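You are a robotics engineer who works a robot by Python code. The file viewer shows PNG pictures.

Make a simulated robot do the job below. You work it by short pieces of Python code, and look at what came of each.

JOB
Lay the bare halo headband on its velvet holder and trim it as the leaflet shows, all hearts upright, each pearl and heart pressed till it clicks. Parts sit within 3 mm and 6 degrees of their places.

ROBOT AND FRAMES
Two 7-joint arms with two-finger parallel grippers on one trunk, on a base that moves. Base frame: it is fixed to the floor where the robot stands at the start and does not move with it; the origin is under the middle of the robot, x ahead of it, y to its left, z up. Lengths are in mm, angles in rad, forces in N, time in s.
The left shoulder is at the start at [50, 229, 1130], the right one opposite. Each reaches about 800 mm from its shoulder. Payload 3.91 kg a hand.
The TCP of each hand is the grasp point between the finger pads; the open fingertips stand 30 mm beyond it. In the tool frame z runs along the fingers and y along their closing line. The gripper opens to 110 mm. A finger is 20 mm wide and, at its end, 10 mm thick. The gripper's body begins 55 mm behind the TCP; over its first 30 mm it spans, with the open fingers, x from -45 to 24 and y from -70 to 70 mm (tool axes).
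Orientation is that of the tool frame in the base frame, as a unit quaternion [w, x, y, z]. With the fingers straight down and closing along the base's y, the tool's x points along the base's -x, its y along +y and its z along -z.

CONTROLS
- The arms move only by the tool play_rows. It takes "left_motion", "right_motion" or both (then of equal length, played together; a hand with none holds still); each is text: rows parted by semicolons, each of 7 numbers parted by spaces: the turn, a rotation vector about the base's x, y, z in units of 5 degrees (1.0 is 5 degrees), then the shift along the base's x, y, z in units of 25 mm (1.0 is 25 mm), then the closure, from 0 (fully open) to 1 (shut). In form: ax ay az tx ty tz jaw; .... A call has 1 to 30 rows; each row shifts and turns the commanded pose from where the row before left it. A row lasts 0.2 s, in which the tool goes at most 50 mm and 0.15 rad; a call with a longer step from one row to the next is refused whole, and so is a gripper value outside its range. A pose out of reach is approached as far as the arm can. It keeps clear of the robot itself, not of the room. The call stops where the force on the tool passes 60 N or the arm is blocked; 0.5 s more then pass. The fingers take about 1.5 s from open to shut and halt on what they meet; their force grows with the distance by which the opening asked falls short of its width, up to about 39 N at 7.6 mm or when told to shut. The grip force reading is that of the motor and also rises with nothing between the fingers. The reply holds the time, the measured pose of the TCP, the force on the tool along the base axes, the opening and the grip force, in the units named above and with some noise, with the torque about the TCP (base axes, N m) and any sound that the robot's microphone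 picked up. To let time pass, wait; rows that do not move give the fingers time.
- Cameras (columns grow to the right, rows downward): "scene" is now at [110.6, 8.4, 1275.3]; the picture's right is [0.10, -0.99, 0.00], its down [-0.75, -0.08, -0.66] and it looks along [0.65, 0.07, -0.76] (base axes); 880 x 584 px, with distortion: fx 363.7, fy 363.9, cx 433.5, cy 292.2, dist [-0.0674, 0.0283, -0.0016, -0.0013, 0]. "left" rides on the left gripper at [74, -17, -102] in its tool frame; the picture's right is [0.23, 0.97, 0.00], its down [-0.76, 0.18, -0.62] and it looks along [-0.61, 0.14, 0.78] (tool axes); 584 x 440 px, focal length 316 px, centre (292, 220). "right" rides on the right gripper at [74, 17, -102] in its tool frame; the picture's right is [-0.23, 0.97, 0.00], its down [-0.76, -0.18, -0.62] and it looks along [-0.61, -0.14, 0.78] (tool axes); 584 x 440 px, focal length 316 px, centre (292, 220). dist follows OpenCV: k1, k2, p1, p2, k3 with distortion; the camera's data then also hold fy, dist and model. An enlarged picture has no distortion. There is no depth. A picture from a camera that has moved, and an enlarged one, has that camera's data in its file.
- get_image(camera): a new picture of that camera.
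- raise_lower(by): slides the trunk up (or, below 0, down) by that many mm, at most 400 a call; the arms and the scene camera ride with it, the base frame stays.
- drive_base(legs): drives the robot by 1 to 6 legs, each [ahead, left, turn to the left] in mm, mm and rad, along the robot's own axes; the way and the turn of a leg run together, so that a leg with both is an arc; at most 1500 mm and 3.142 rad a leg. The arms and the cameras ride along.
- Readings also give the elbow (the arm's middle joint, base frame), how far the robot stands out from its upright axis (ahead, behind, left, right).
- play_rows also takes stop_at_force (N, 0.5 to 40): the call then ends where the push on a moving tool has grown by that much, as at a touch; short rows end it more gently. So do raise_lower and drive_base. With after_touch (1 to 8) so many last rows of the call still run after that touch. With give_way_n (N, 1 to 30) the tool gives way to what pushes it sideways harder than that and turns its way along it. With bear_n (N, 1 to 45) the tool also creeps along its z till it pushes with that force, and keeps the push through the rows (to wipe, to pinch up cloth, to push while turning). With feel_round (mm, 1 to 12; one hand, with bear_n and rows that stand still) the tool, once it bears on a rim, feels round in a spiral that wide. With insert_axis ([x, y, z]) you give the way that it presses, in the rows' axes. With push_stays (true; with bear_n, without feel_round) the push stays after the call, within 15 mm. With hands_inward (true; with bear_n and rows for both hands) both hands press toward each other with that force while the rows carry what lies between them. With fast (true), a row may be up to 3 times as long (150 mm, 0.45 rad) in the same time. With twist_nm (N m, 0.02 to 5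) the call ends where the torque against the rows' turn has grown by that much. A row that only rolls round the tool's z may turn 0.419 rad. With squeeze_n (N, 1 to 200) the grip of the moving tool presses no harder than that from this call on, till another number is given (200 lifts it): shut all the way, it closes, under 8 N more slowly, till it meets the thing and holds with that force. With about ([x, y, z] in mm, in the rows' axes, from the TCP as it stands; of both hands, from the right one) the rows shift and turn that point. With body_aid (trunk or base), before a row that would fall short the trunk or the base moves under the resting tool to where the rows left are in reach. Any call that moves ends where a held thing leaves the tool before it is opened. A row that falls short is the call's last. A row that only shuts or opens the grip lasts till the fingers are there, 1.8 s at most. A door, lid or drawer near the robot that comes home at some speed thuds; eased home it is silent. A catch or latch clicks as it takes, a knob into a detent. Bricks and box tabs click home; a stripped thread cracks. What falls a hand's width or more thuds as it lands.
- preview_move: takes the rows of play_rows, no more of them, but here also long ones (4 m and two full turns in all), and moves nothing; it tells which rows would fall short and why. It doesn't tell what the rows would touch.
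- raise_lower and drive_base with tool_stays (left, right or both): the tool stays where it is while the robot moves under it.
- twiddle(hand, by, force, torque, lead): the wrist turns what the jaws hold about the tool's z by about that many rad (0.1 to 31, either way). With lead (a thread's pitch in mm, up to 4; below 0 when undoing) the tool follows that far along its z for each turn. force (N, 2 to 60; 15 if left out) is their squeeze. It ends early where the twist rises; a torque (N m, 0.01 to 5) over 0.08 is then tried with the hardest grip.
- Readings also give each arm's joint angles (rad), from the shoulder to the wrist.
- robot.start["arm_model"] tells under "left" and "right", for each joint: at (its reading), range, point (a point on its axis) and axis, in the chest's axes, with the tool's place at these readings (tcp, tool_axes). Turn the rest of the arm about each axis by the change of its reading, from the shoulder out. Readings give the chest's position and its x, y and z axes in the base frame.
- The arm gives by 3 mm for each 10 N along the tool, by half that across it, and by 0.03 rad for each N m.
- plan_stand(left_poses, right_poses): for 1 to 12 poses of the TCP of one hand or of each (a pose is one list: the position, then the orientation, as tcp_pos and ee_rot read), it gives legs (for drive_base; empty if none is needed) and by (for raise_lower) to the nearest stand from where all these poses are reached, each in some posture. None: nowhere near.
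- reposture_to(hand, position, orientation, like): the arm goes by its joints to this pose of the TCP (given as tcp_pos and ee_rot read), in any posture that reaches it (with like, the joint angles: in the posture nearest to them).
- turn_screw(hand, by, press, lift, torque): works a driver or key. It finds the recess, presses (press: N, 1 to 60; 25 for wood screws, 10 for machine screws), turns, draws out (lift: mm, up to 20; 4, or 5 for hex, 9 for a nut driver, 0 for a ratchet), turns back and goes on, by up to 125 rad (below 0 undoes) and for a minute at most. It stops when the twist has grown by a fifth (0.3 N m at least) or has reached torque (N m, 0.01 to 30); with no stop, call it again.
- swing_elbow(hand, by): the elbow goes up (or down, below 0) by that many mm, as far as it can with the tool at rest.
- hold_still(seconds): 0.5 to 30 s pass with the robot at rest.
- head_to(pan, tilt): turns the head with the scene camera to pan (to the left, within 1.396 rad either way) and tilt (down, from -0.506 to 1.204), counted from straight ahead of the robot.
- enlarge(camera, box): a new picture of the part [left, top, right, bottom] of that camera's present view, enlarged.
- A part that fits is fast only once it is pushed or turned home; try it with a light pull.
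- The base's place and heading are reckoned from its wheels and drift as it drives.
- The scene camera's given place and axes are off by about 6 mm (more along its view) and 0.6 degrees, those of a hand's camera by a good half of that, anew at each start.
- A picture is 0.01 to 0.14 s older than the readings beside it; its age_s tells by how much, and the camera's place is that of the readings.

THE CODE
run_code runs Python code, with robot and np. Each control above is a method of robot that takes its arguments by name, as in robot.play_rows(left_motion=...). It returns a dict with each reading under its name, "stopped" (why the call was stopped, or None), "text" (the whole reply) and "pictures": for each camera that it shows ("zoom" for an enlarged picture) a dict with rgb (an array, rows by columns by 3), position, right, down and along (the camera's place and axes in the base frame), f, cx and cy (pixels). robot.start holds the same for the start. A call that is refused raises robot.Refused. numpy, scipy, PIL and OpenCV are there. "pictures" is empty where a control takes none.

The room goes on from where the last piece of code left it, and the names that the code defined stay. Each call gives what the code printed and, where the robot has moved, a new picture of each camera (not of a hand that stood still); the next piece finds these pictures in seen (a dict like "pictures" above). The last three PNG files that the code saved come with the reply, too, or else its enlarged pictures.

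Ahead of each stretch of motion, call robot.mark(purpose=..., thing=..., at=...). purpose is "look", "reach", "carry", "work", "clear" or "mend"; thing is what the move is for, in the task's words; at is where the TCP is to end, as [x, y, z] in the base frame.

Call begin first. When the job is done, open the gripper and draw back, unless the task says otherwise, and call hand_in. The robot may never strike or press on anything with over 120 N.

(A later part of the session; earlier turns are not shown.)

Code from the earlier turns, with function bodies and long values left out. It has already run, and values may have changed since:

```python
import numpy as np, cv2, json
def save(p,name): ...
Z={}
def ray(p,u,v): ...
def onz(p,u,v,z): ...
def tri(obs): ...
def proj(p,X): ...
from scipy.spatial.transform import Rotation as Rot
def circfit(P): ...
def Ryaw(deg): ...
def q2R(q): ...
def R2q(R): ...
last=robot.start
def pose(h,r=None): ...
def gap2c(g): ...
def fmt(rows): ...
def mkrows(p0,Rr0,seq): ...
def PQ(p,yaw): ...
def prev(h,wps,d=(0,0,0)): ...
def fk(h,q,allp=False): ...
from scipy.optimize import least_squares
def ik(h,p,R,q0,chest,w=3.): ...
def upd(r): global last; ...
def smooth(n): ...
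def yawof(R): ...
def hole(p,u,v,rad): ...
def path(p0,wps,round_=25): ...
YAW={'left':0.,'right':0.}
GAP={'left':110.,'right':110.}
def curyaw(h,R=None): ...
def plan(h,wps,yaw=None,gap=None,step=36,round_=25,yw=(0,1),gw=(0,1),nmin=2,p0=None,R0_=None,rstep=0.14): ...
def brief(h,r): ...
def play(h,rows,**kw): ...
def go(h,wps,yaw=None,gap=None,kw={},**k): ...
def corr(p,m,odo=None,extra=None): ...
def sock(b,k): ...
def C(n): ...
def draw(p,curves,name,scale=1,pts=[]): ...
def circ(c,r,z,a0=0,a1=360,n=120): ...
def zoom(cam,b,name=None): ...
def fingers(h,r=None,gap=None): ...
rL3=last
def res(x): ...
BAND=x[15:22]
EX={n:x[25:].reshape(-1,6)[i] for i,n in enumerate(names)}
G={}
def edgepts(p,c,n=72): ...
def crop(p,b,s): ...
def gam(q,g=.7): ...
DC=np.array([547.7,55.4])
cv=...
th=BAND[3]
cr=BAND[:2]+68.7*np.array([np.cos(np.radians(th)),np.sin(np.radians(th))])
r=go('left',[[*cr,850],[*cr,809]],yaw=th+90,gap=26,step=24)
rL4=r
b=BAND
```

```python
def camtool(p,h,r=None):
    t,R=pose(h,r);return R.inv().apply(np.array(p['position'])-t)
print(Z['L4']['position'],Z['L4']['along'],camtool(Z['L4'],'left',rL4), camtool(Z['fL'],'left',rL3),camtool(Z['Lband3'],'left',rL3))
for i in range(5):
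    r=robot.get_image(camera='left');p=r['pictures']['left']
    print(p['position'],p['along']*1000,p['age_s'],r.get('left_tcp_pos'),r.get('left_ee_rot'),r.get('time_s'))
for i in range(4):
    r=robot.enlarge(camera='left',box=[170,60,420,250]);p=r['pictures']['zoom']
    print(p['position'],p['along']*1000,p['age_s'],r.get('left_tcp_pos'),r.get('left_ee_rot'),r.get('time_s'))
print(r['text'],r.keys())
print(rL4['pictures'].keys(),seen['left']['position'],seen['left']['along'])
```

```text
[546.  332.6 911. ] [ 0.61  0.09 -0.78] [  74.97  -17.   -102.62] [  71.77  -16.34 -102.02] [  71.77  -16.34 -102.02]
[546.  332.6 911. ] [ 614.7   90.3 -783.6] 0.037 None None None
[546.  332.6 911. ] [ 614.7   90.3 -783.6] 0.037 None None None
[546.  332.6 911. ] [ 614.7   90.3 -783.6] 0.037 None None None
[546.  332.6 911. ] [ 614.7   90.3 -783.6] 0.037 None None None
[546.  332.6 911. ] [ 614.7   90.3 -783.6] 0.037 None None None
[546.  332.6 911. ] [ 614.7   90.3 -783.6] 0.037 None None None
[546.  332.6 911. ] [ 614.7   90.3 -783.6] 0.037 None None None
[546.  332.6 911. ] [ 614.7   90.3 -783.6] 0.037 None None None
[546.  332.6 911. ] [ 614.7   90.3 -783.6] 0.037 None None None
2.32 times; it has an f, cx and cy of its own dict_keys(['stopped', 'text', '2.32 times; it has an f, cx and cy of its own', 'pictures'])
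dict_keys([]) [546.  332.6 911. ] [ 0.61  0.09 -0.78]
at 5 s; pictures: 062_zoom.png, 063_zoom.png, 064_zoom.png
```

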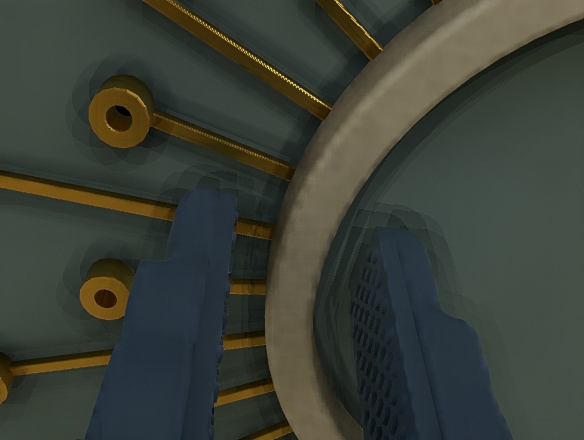

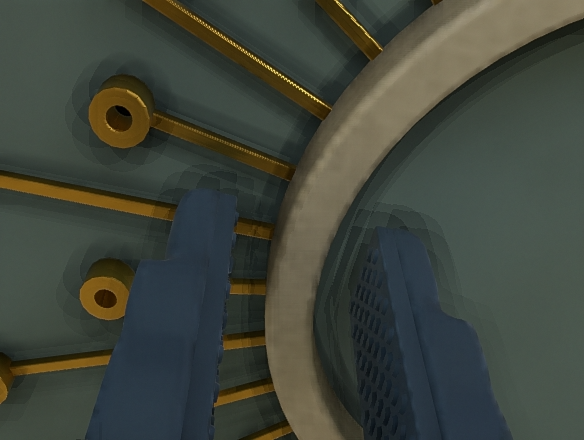

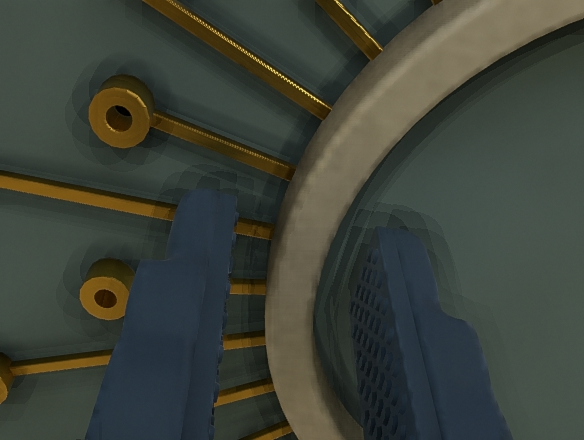

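```python
for i in range(3):
    r=upd(robot.hold_still(seconds=0.5));p=robot.get_image(camera='left')['pictures']['left']
    print(r['time_s'],r['left_tcp_pos'],r['left_ee_rot'],r['chest position'],r['chest axes'][0],r['robot x, y, heading'],p['position'],p['along']*1000,camtool(p,'left'))
rL5=last
Z['L5']=zoom('left',[170,60,420,250])
draw(C('L5'),fingers('left')+[circ(BAND,64,786,th-130,th+130),circ(BAND,74,786,th-130,th+130)],'o1',2,pts=[sock(b,k) for k in range(1,20)])
```

```text
6.0 [621.9, 343.2, 808.1] [-0.002, 0.037, 0.999, -0.001] [161.4, 86.9, 1130.5] [1.0, 0.0042, 0.0] [165.0, 87.5, 0.002] [547.  333.2 910.5] [ 612.9   96.2 -784.3] [  74.36  -15.73 -102.08]
6.5 [621.9, 343.2, 808.1] [-0.002, 0.037, 0.999, -0.001] [161.4, 86.9, 1130.5] [1.0, 0.0041, 0.0] [165.0, 87.5, 0.002] [547.  333.1 910.5] [ 612.8   96.  -784.3] [  74.35  -15.83 -102.08]
7.0 [621.9, 343.2, 808.1] [-0.002, 0.037, 0.999, -0.001] [161.4, 86.9, 1130.5] [1.0, 0.0041, 0.0] [165.0, 87.5, 0.002] [547.  333.1 910.5] [ 612.9   96.  -784.3] [  74.35  -15.83 -102.08]
at 7 s; pictures: scene, o1.png
```

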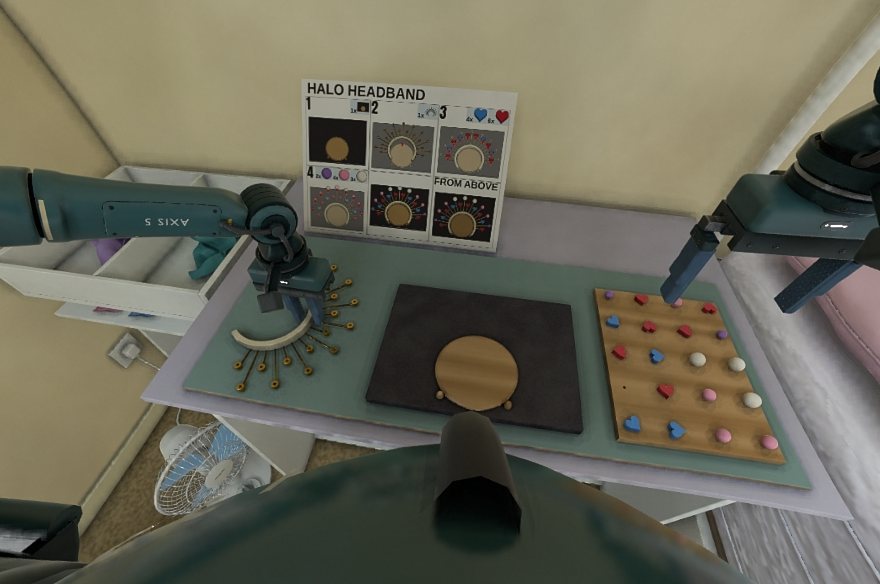

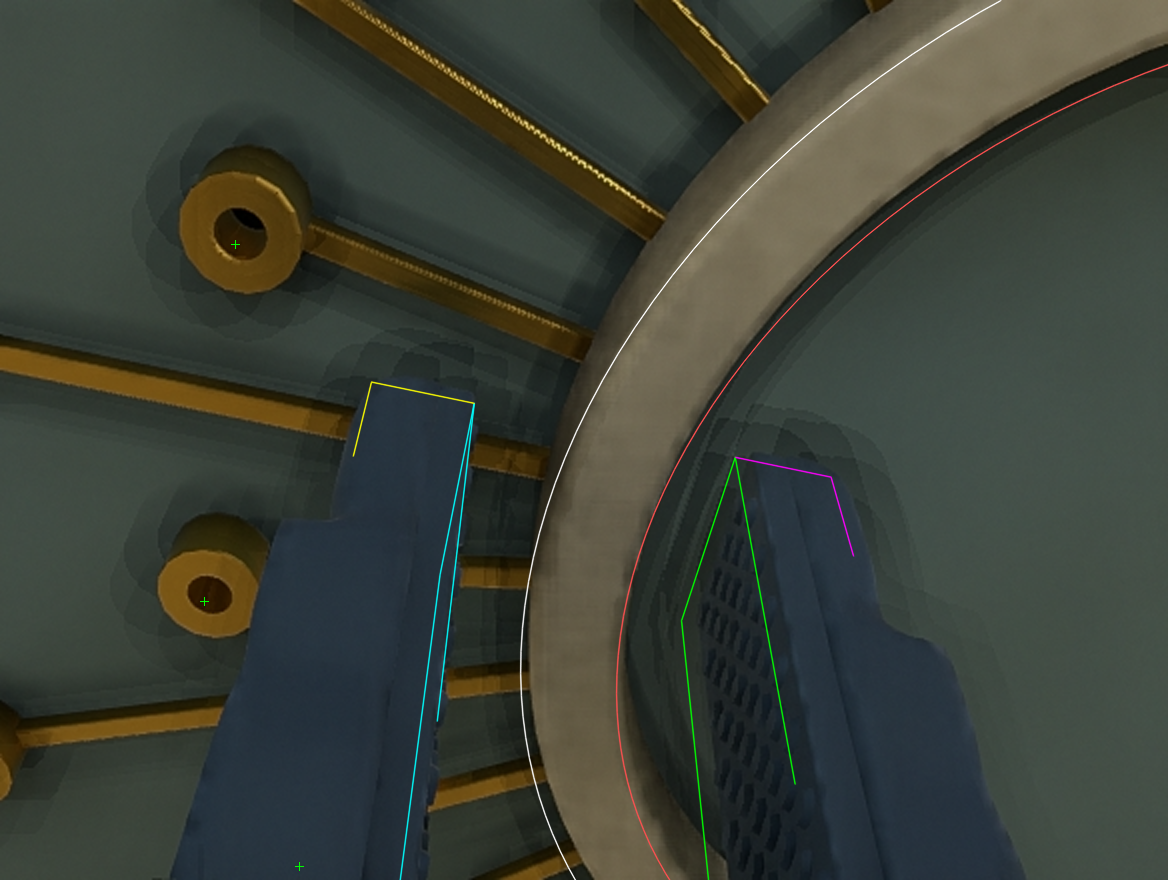

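```python
for n,a,b_ in [('hold2',(175,28),(769,101)),('hold2',(55,421),(819,541)),('hold',(188,47),(824,115)),('Lhold2',(499,231),(8,97))]:
    d=onz(C(n),*a,782)-onz(C(n),*b_,782);print(n,np.degrees(np.arctan2(-d[0],d[1])),np.linalg.norm(d))
for n,a,b_ in [('hold3',(199,402),(634,470)),('Lhold',(386,162),(222,115)),('hold',(304,381),(550,413))]:
    A,B=onz(C(n),*a,796),onz(C(n),*b_,796);d=A-B;print(n,np.degrees(np.arctan2(-d[0],d[1])),A,B)
robot.mark(purpose='reach',thing='halo headband',at=[*cr,809])
r=play('left',[[0,0,0,0,0,0,1]],squeeze_n=25);GAP['left']=0;brief('left',r)
```

```text
hold2 -3.13468293655898 310.9717943073348
hold2 -3.1001982870325904 311.0007766360524
hold -3.3460218984920815 310.1213344157628
Lhold2 -3.1260757161866364 310.4999643185218
hold3 -3.313814360233951 [500.5  106.85 796.  ] [494.91  10.2  796.  ]
Lhold -2.618003077684877 [498.43 107.61 796.  ] [493.96   9.79 796.  ]
hold -3.4713008341124976 [499.76 106.52 796.  ] [493.86   9.28 796.  ]
t 8.3 left [621.9 343.2 808.1] yaw -4.24 tilt [-0.23 -0.11] gap 9.9 gf 23.0 F [-0.3, 0.9, -0.3] T [0.01, 0.0, 0.0] stop None []
at 8 s; pictures: scene, left
```

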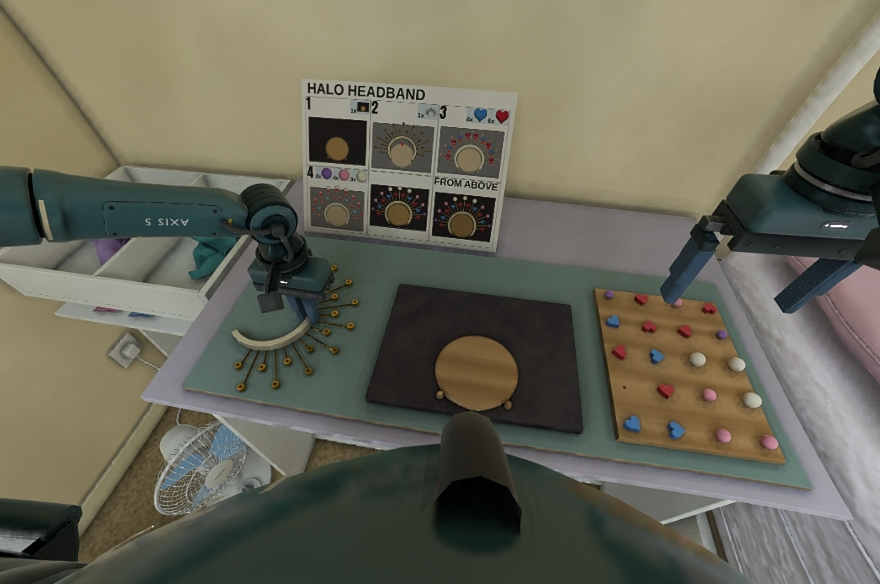

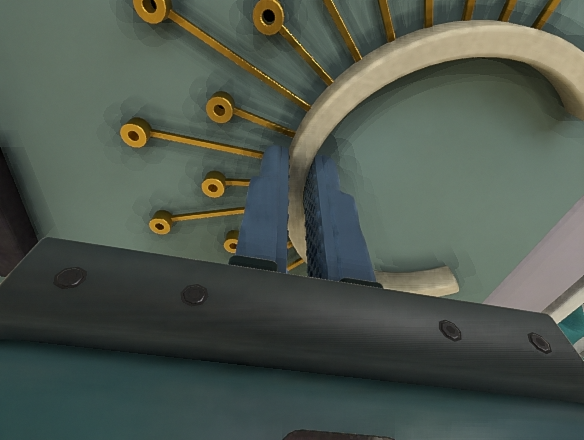

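```python
HY=-3.15
u=np.array([np.cos(np.radians(HY)),np.sin(np.radians(HY))])
tg=DC+68.7*u;print(tg)
robot.mark(purpose='carry',thing='halo headband',at=[*tg,820])
p=pose('left')[0]
rows,y1,g1=plan('left',[[p[0],p[1],862],[*tg,862],[*tg,839]],yaw=90+HY,yw=(0.15,0.9),step=30,round_=30)
rows+= [[0]*6+[1]]*2
print(len(rows))
r=play('left',rows);YAW['left']=y1;brief('left',r)
Z['L6']=zoom('left',[120,0,584,330],'L6')
Z['S6']=zoom('scene',[370,270,590,430],'S6')
print(camtool(Z['L6'],'left'))
```

```text
[616.3   51.62]
18
t 12.0 left [616.1  51.4 838.6] yaw 86.76 tilt [-0.25 -0.07] gap 9.9 gf 22.6 F [0.2, 0.3, -0.7] T [-0.01, -0.02, -0.02] stop None []
[  74.12  -18.28 -102.16]
at 12 s; pictures: scene, left, L6.png, S6.png
```

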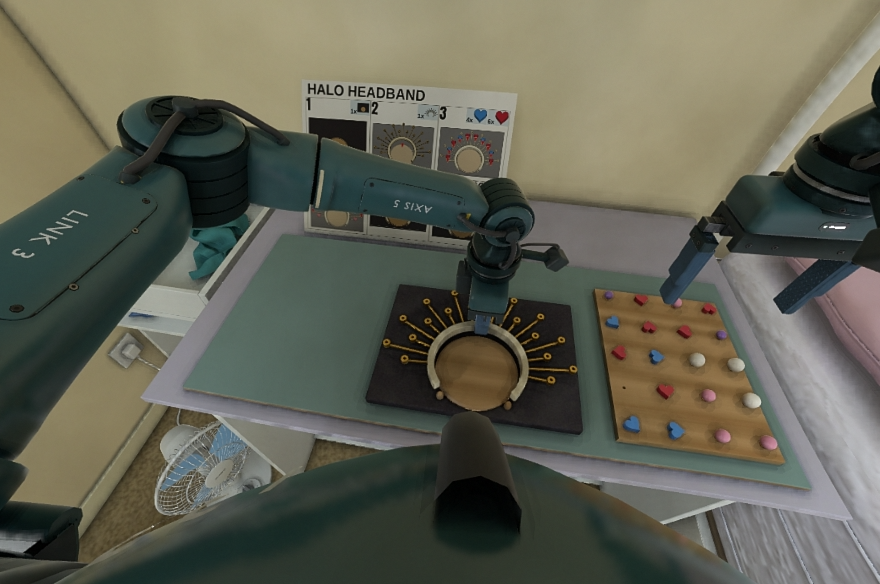

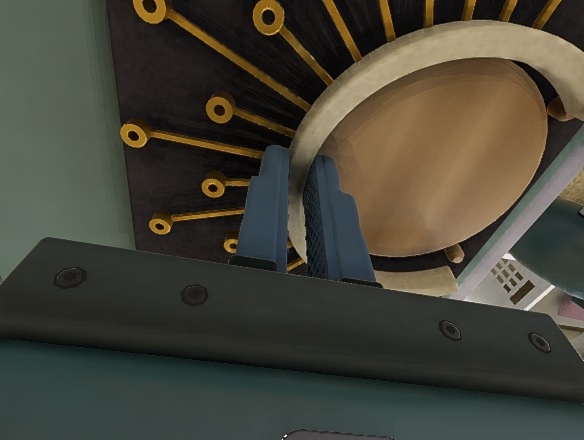

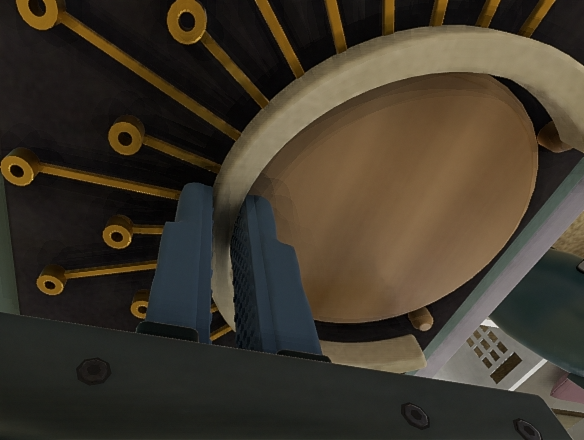

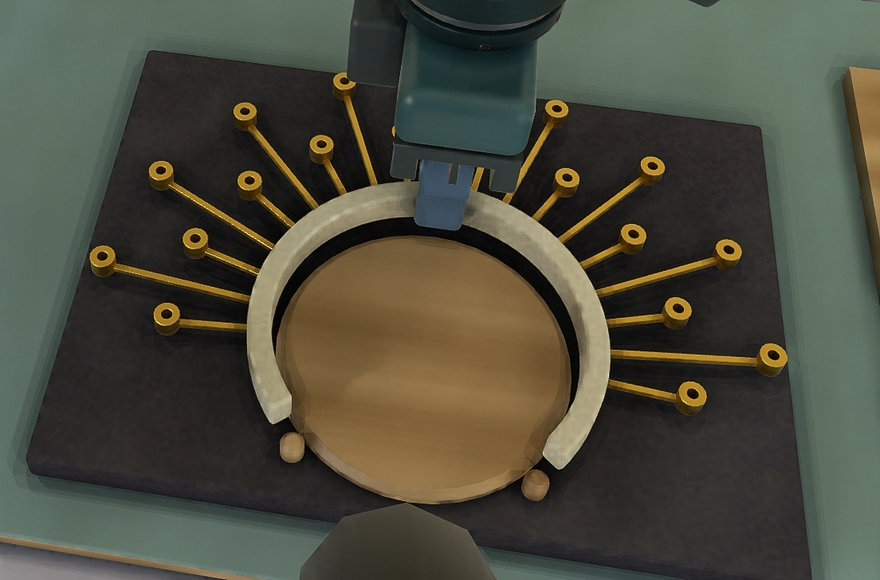

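```python
s6={1:(166,315),2:(102,257),3:(195,239),4:(160,171),5:(249,181),6:(245,111),7:(322,145),12:(557,109),13:(567,178),14:(653,166),15:(633,235),16:(729,250),17:(678,310),18:(773,356),19:(693,395)}
l6={13:(186,20),11:(124,137),10:(17,170),9:(117,236),8:(50,283)}
s6={k:hole(Z['S6'],*v,7) for k,v in s6.items()};l6={k:hole(Z['L6'],*v,9) for k,v in l6.items()}
def sloc(k):
    a=np.radians((10-k)*10.5);r=108 if k%2 else 142;return np.array([r*np.cos(a),r*np.sin(a),0.])
def bpose(x): return x[:3],Rot.from_euler('xyz',x[3:6],degrees=True)
def fitband(views,x0,level=None):
    def f(x):
        t,R=bpose(x);r=[proj(c,t+R.apply(sloc(k)))[0]-uv for c,D in views for k,uv in D.items()]
        return np.r_[np.concatenate(r),(x[3:5]/level if level else [])]
    s=least_squares(f,x0);return s.x,s.fun.std()
for v,lv in [([(C('S6'),s6)],None),([(C('S6'),s6)],.1),([(C('L6'),l6)],None),([(C('L6'),l6)],.1),([(C('S6'),s6),(C('L6'),l6)],None)]:
    print(*fitband(v,np.r_[DC,808,0,0,HY],lv))
for n,c in [('S6',(425,365)),('L6',(400,200))]:
    e=edgepts(Z[n],c,144)
    P=np.array([onz(C(n),*q,786) for q in e]);m=np.abs(np.linalg.norm(P[:,:2]-DC,axis=1)-63.5)<2.5
    cc,r,d=circfit(P[m]);print(n,m.sum(),cc,round(r,2),round(d.std(),2))
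print('pegs',onz(C('S6'),292,441,796),onz(C('S6'),537,481,796),onz(C('L6'),425,327,796))
cv=[circ(DC,63.4,786),circ(DC,64,801,HY-130,HY+130),circ(DC,74,817,HY-130,HY+130)]
draw(C('L6'),cv,'o1',2);draw(C('S6'),cv,'o2',1.3)
```

```text
[546.38  56.06 808.3    0.26   0.12  -3.4 ] 0.05350451427284993
[546.47  56.27 808.07   0.03   0.02  -3.54] 0.17610383627643963
[549.78  53.3  810.11  -0.27   0.41  -3.32] 0.16386492568629088
[549.83  53.42 808.96  -0.     0.    -3.33] 0.197723716944456
[549.83  55.24 802.81   0.44  -1.18  -3.38] 2.108744415808216
S6 120 [547.48  55.57] 63.44 0.26
L6 67 [546.65  55.48] 63.93 0.36
pegs [499.64 106.79 796.  ] [493.35   9.97 796.  ] [502.15 105.82 796.  ]
at 12 s; pictures: o1.png, o2.png
```

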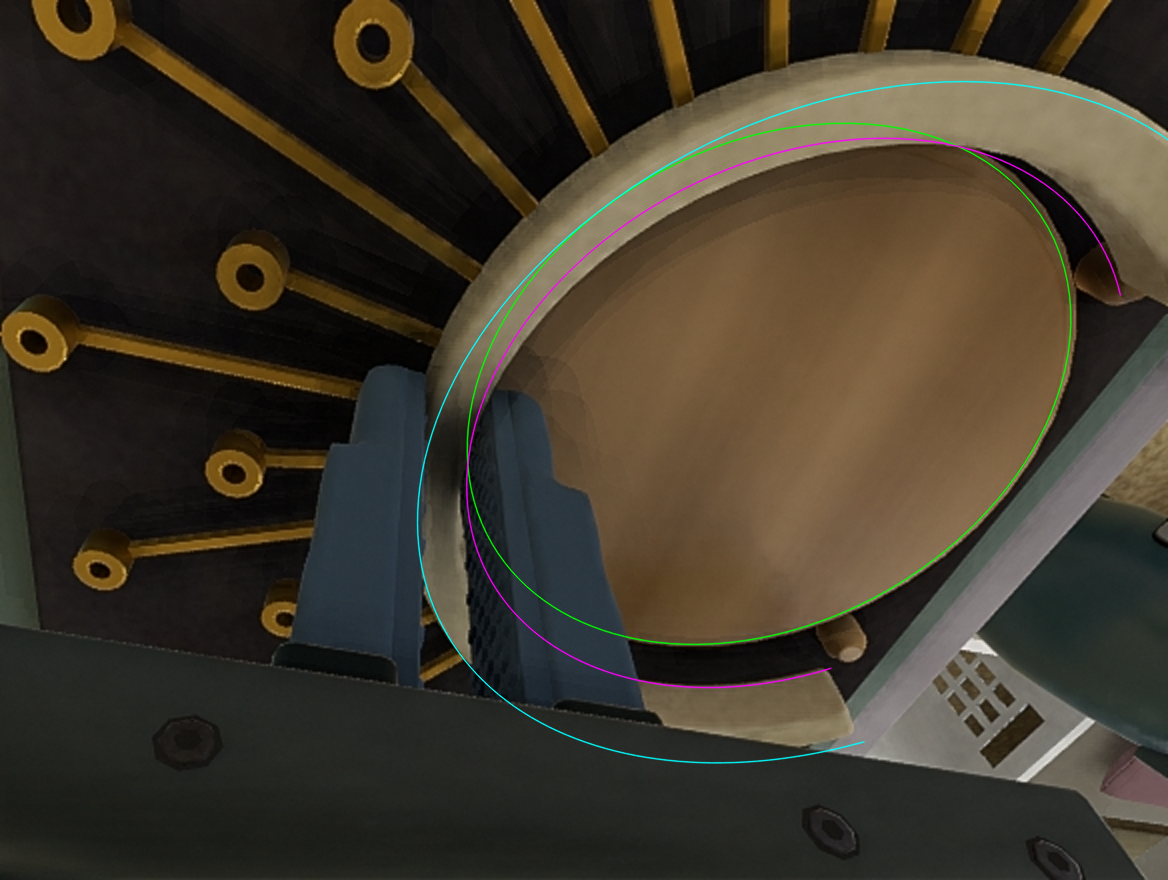

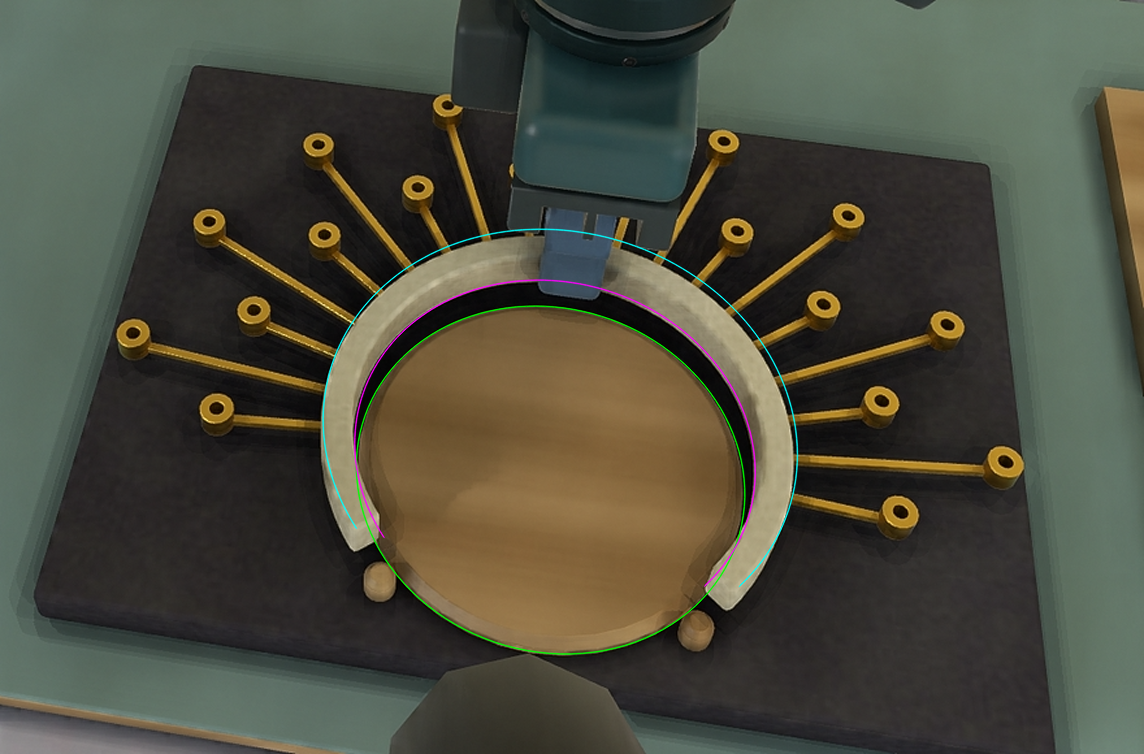

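```python
eS=edgepts(Z['S6'],(425,365),144);eL=edgepts(Z['L6'],(400,200),144)
def rays(c,uv):
    uv=np.array(uv,float);d=np.outer((uv[:,0]-c['cx'])/c['f'],c['right'])+np.outer((uv[:,1]-c['cy'])/c['f'],c['down'])+c['along'];return np.array(c['position']),d
def discres(c,uv,d):
    o,D=rays(c,uv);out=[]
    for r,z in [(d[3],d[2]),(d[3],d[2]+3),(d[3]-3,d[2]+7)]:
        P=o+D*((z-o[2])/D[:,2])[:,None];out.append(np.linalg.norm(P[:,:2]-d[:2],axis=1)-r)
    return np.min(out,0)
d0=np.r_[DC,783,63.4]
eS=eS[np.abs(discres(C('S6'),eS,d0))<1.2]
eL=eL[(np.abs(discres(C('L6'),eL,d0))<2)&((eL[:,0]>505)|(eL[:,1]>200))&(eL[:,0]>325)]
print(len(eS),len(eL))
def f(x):
    t,R=bpose(x[:6]);cS=C('S6');cL=corr(C('L6'),x[6:12]);d=x[12:16];pg=x[16:19]
    r=[(proj(c,t+R.apply(sloc(k)))[0]-uv)/.25 for c,D in [(cS,s6),(cL,l6)] for k,uv in D.items()]
    r+=[discres(cS,eS,d)/.4,discres(cL,eL,d)/.4,x[6:12]/[2,2,2,.3,.3,.3],proj(cL,pg)[0]-[425,327],proj(cS,pg)[0]-[292,441]]
    return np.concatenate(r)
s=least_squares(f,np.r_[DC,808,0,0,HY,np.zeros(6),d0,500,107,796],loss='soft_l1');x=s.x
sd=np.sqrt(np.diag(np.linalg.inv(s.jac.T@s.jac)))
print('band',x[:6],sd[:6]);print('cam',x[6:12]);print('disc',x[12:16],sd[12:16],'peg',x[16:],s.fun.std())
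print('needed shift',x[12:14]-x[:2],'drop',x[2]-7-x[14])
```

```text
120 62
band [546.36  56.03 808.32   0.29   0.13  -3.39] [0.09 0.08 0.16 0.07 0.07 0.05]
cam [ 2.96  0.17  2.39 -0.63  0.01  0.01]
disc [546.4   55.71 786.08  62.6 ] [0.35 0.07 0.62 0.09] peg [499.43 107.03 796.82] 0.4839136153543356
needed shift [ 0.03 -0.32] drop 15.24646932115752
at 12 s; pictures: none, as the robot has not moved
```

```python
robot.mark(purpose='carry',thing='halo headband',at=[616.6,51,821])
rows=[[0,0,0.03,0.5/25,-0.4/25,-4/25,1]]+[[0,0,0,0,0,-4/25,1]]*2+[[0,0,0,0,0,-1.6/25,1]]*6
r=play('left',rows,stop_at_force=3);brief('left',r);print(r['text'][:300])
Z['L7']=zoom('left',[120,0,584,330],'L7')
Z['S7']=zoom('scene',[370,270,590,430],'S7')
```

```text
t 13.8 left [616.7  52.4 825.6] yaw 86.68 tilt [-0.25 -0.07] gap 9.9 gf 23.3 F [0.9, -0.2, -0.6] T [0.01, -0.02, 0.01] stop stopped in row 7 (left hand): the force on the tool changed by as much as was asked; the commanded pose now lies on the row's line, as far along as the tool got []
time_s: 13.8
left_tcp_pos: [616.7, 52.4, 825.6]
left_ee_rot: [-0.002, -0.686, 0.727, 0.001]
left_ft_force: [0.9, -0.2, -0.6]
left_torque: [0.01, -0.02, 0.01]
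left_finger_gap: 9.9
left_grip_force: 23.3
left_joint angles: [1.552, 0.061, -1.93, 1.365, -1.51, 1.213, -0.337]
left_elbow: [521.4, 317.7, 11
at 14 s; pictures: scene, left, L7.png, S7.png
```

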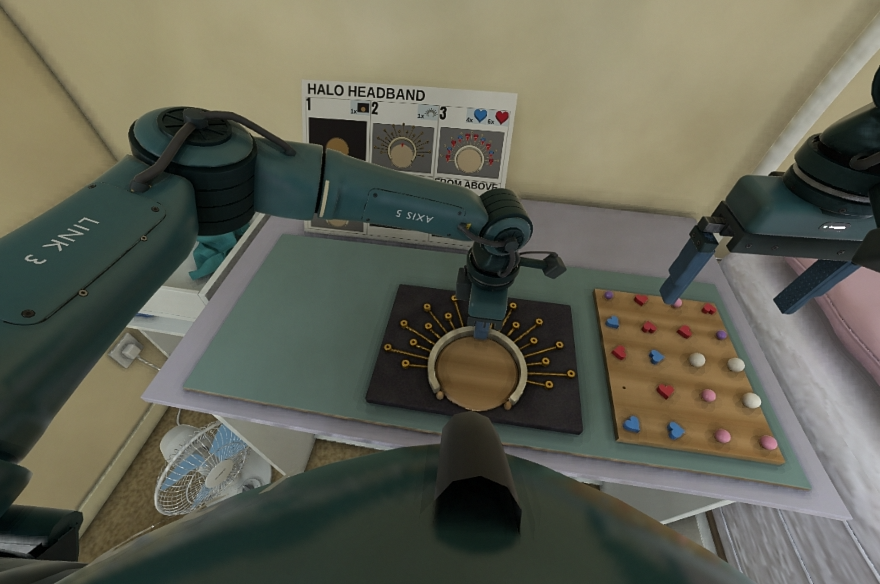

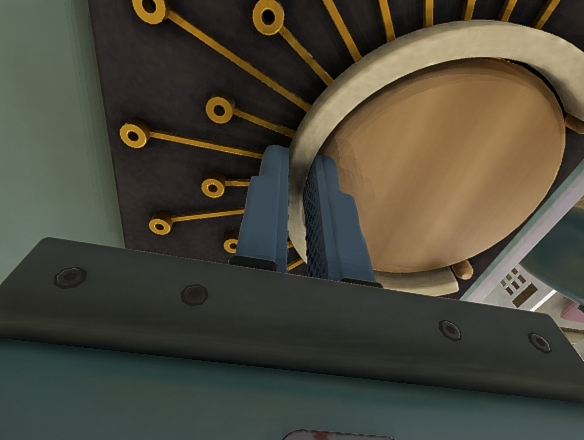

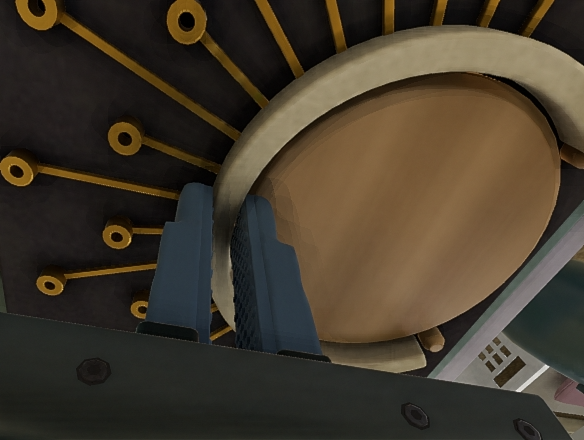

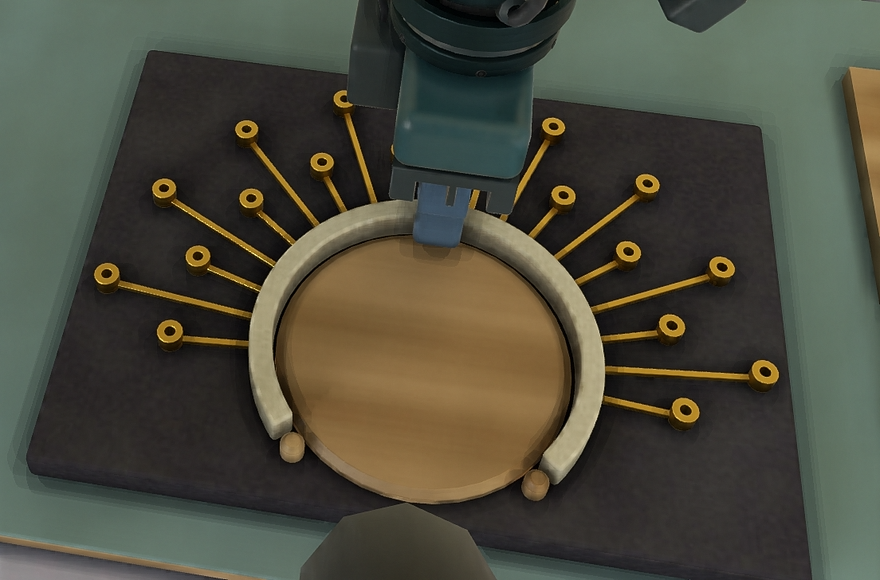

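```python
def findsock(c,x,ks,rad_mm=3.6,maxd=4):
    t,R=bpose(x);D={}
    for k in ks:
        X=t+R.apply(sloc(k));uv=proj(c,X)[0];sc=c['f']/((X-c['position'])@c['along'])
        D[k]=hole(c,*uv,rad_mm*sc)
    return D
s7=findsock(C('S7'),np.r_[546.6,56,795.3,0,0,-3.4],list(s6))
xb,e=fitband([(C('S7'),s7)],np.r_[DC,795,0,0,HY]);s7=findsock(C('S7'),xb,list(s6));xb,e=fitband([(C('S7'),s7)],xb);print(xb,e)
e7=edgepts(Z['S7'],(425,365),144);e7=e7[np.abs(discres(C('S7'),e7,d0))<1.2]
for z in (782,784,786,788):
    s=least_squares(lambda x:discres(C('S7'),e7,[x[0],x[1],z,x[2]]),[547,55,63],loss='soft_l1',f_scale=.3);print(z,s.x,s.fun.std())
print('velvet corners',[onz(C('S7'),*q,782) for q in [(149,51),(761,127),(26,465)]])
Z['S7a']=zoom('scene',[420,365,480,415],'S7a');Z['S7b']=zoom('scene',[485,370,545,420],'S7b');Z['L7a']=zoom('left',[400,225,510,305],'L7a')
```

```text
[546.26  55.6  794.57   0.21  -0.15  -3.46] 0.047048264642267204
782 [548.73  55.47  63.12] 0.16399875142291503
784 [547.61  55.63  62.86] 0.16300593493265533
786 [546.48  55.78  62.61] 0.16201811547766629
788 [545.35  55.93  62.35] 0.16103538588155927
velvet corners [array([714.09, 201.93, 782.  ]), array([ 696.75, -108.28,  782.  ]), array([484.33, 213.48, 782.  ])]
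at 14 s; pictures: S7a.png, S7b.png, L7a.png
```

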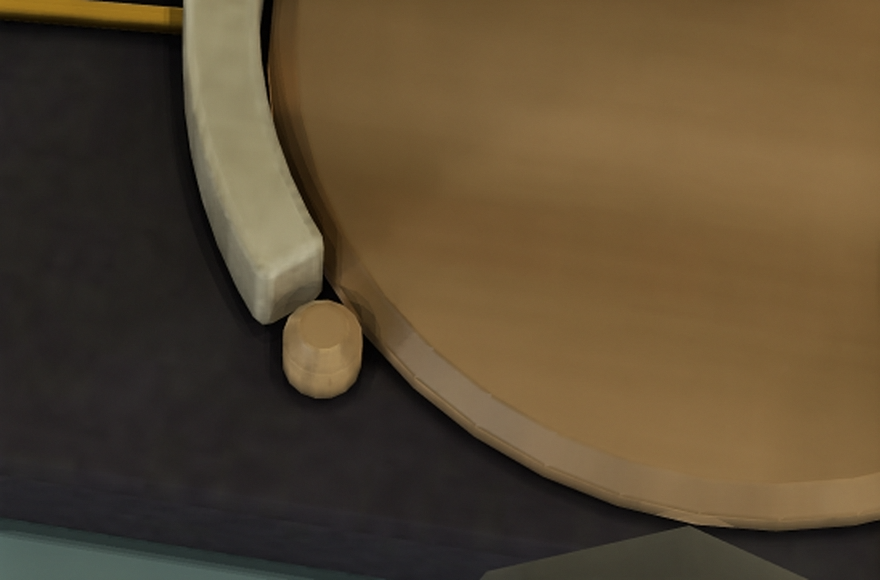

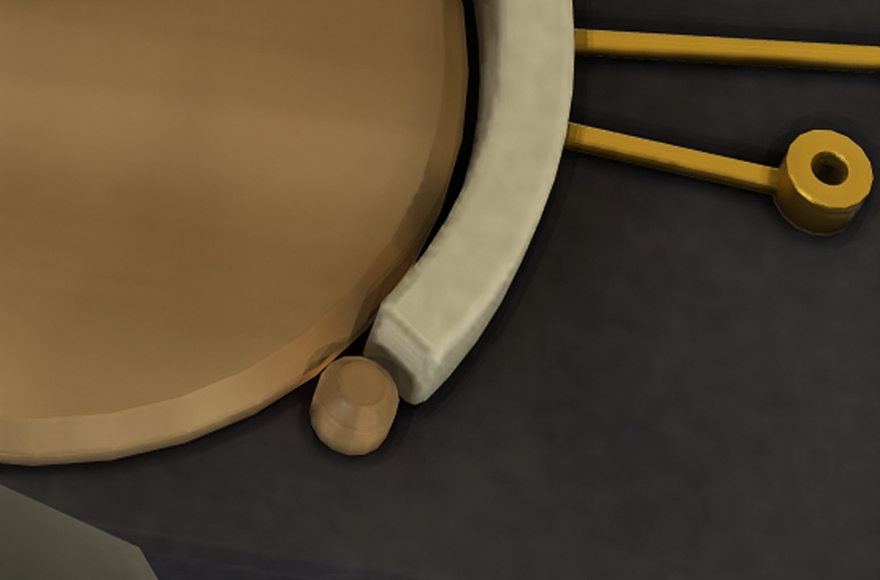

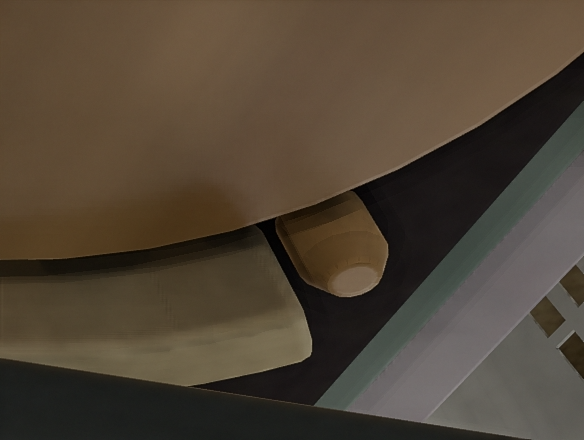

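```python
rows=[[0,0,0,0,0,-0.8/25,1]]*3+[[0]*6+[1]]*3
r=play('left',rows);brief('left',r)
Z['S8']=zoom('scene',[370,270,590,430])
s8=findsock(C('S8'),xb+[0,0,-1.5,0,0,0],list(s6));print(*fitband([(C('S8'),s8)],xb))
```

```text
t 15.1 left [615.9  51.4 825.2] yaw 86.68 tilt [-0.25 -0.07] gap 9.9 gf 23.0 F [-1.2, 1.2, 5.3] T [0.01, 0.0, 0.0] stop None []
[545.64  55.39 794.53   0.24  -0.13  -3.46] 0.06023632994843567
at 15 s; pictures: scene, 087_zoom.png
```

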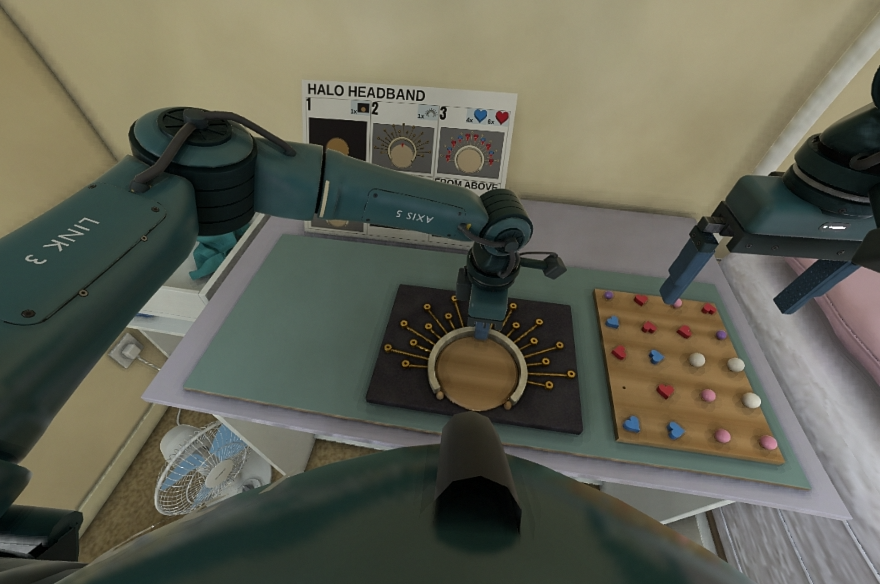

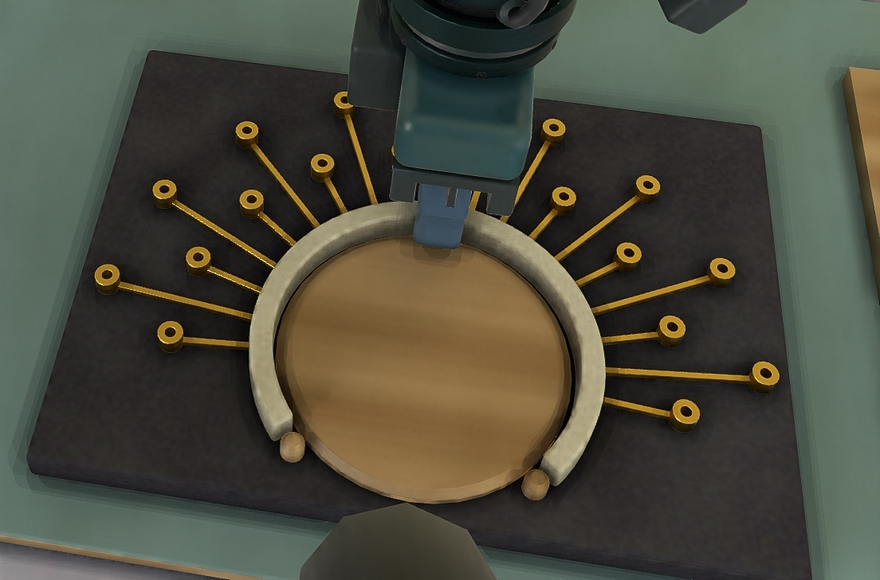

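```python
robot.mark(purpose='clear',thing='halo headband',at=[540,390,960])
r=play('left',[[0,0,0,0,0,1.2/25,1],[0,0,0,0,0,0,gap2c(24)]]);GAP['left']=24;brief('left',r)
p=pose('left')[0]
r=go('left',[[p[0],p[1],900],[540,390,960]],yaw=50,gap=60,yw=(.25,1),gw=(.3,1),round_=40)
Z['S9']=zoom('scene',[370,270,590,430],'S9')
s9=findsock(C('S9'),xb,range(1,20));xb,e=fitband([(C('S9'),s9)],xb);print(xb,e)
Z['T9']=zoom('scene',[585,280,795,470],'T9')
```

```text
t 15.8 left [616.4  51.7 823.9] yaw 86.68 tilt [-0.25 -0.07] gap 24.3 gf 0.0 F [-0.3, 0.1, -0.2] T [-0.02, -0.03, -0.01] stop None []
t 19.4 left [540.1 390.3 961.5] yaw 49.95 tilt [ 0.56 -0.12] gap 60.1 gf 0.0 F [0.5, 0.6, 0.5] T [0.0, -0.03, 0.0] stop None []
[545.59  55.49 794.49   0.24  -0.14  -3.47] 0.04110766392804619
at 19 s; pictures: scene, left, S9.png, T9.png
```

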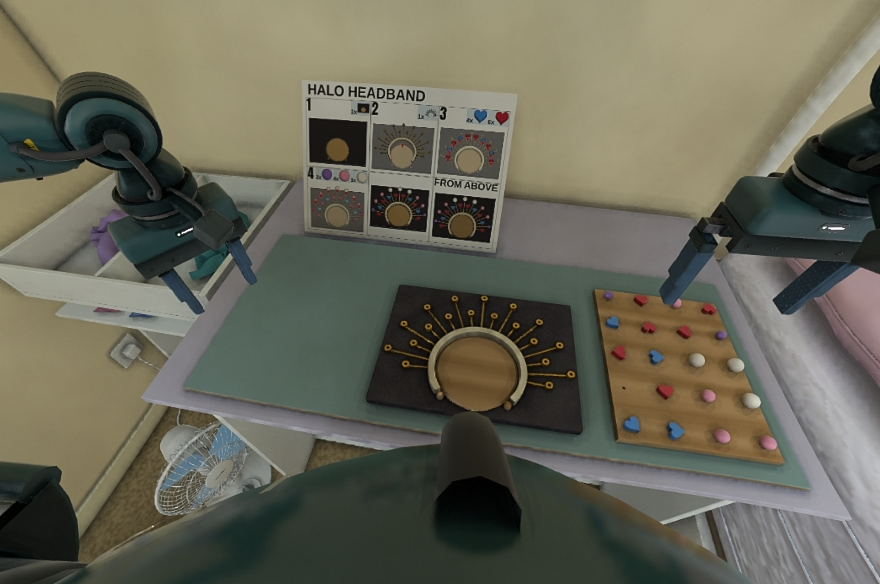

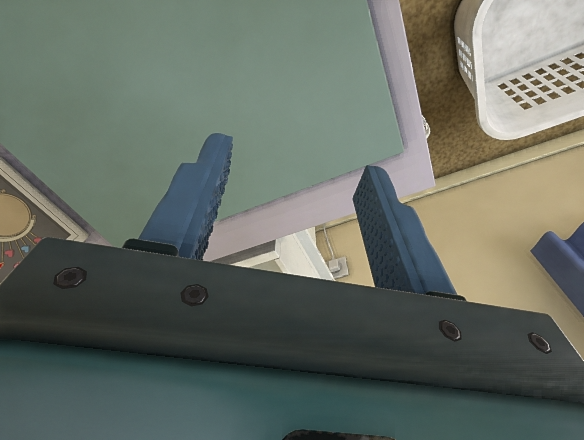

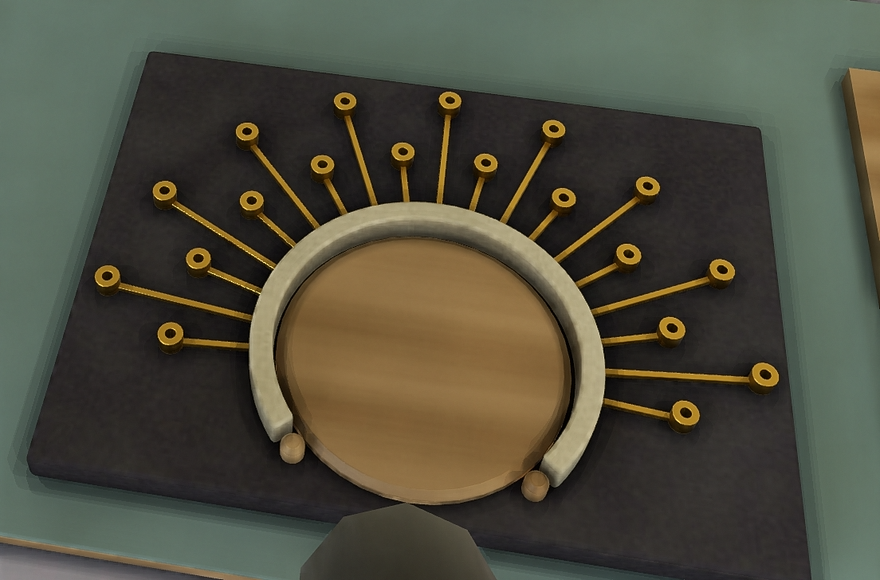

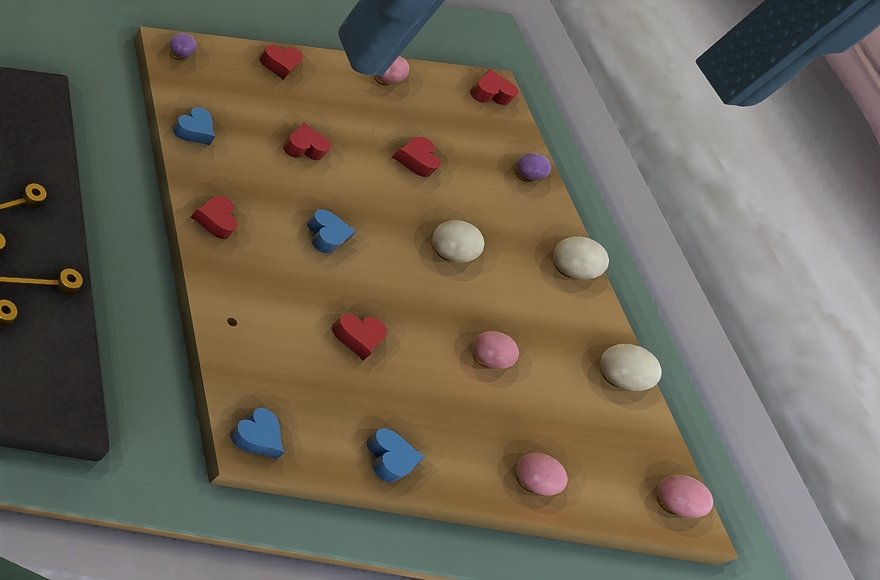

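```python
XB=xb.copy()
Z['Rh1']=zoom('right',[225,50,335,150],'Rh1')
Z['Th1']=zoom('scene',[615,378,745,450],'Th1')
Z['Th2']=zoom('scene',[655,318,765,405],'Th2')
Z['Rt9']=zoom('right',[80,0,400,245])
Z['Rb9']=zoom('right',[370,0,584,170])
```

```text
at 19 s; pictures: Rh1.png, Th1.png, Th2.png
```

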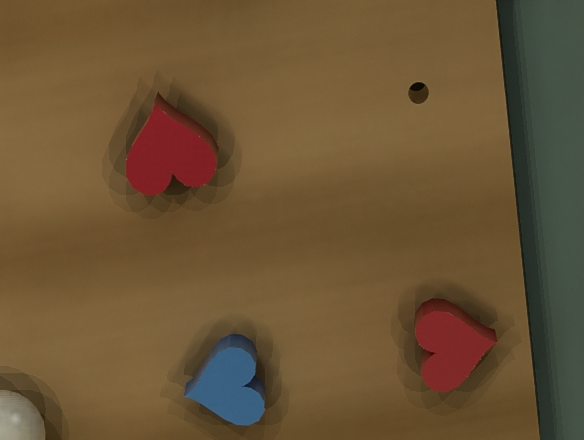

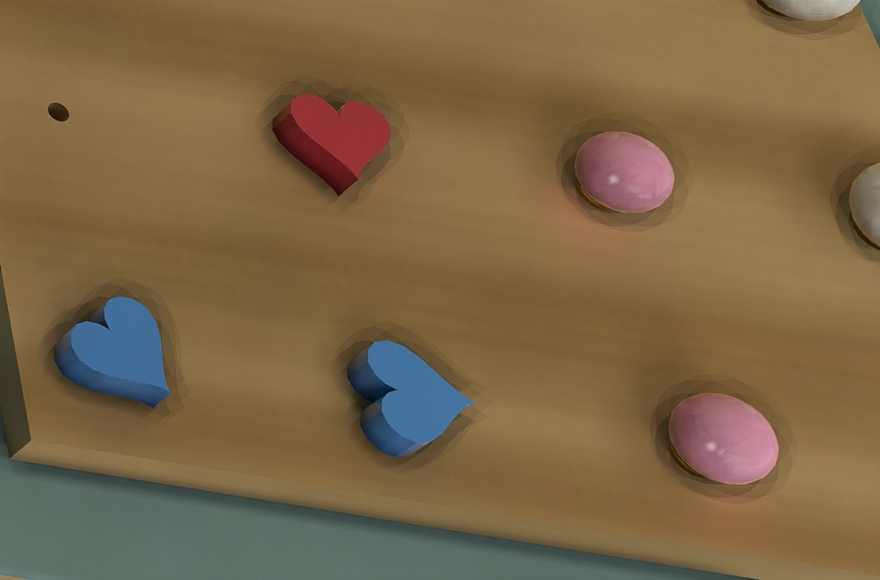

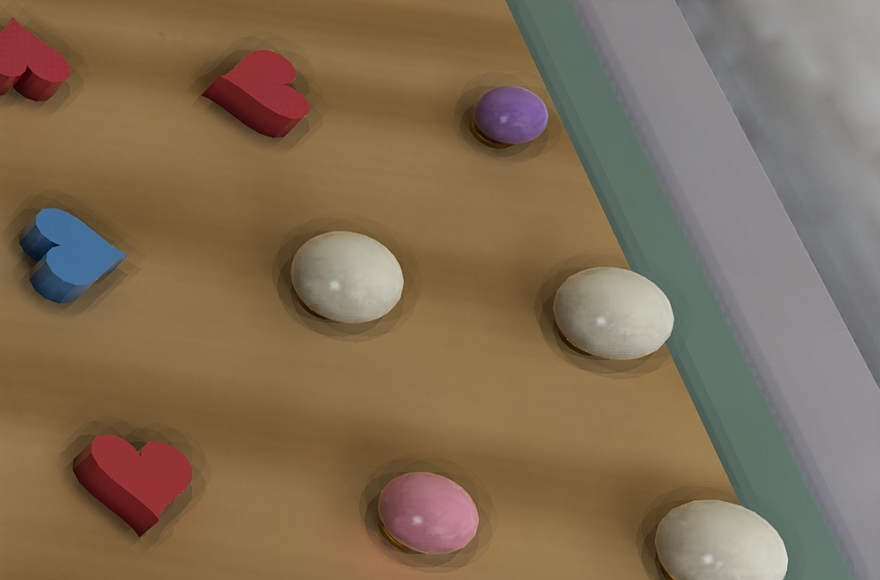

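```python
from scipy.ndimage import map_coordinates, gaussian_filter, distance_transform_edt
from scipy.spatial import cKDTree
from matplotlib.path import Path as MPath
```

```text
Traceback (most recent call last):
  File "code33", line 4, in <module>
    from matplotlib.path import Path as MPath
ModuleNotFoundError: No module named 'matplotlib'
at 19 s; pictures: none, as the robot has not moved
```

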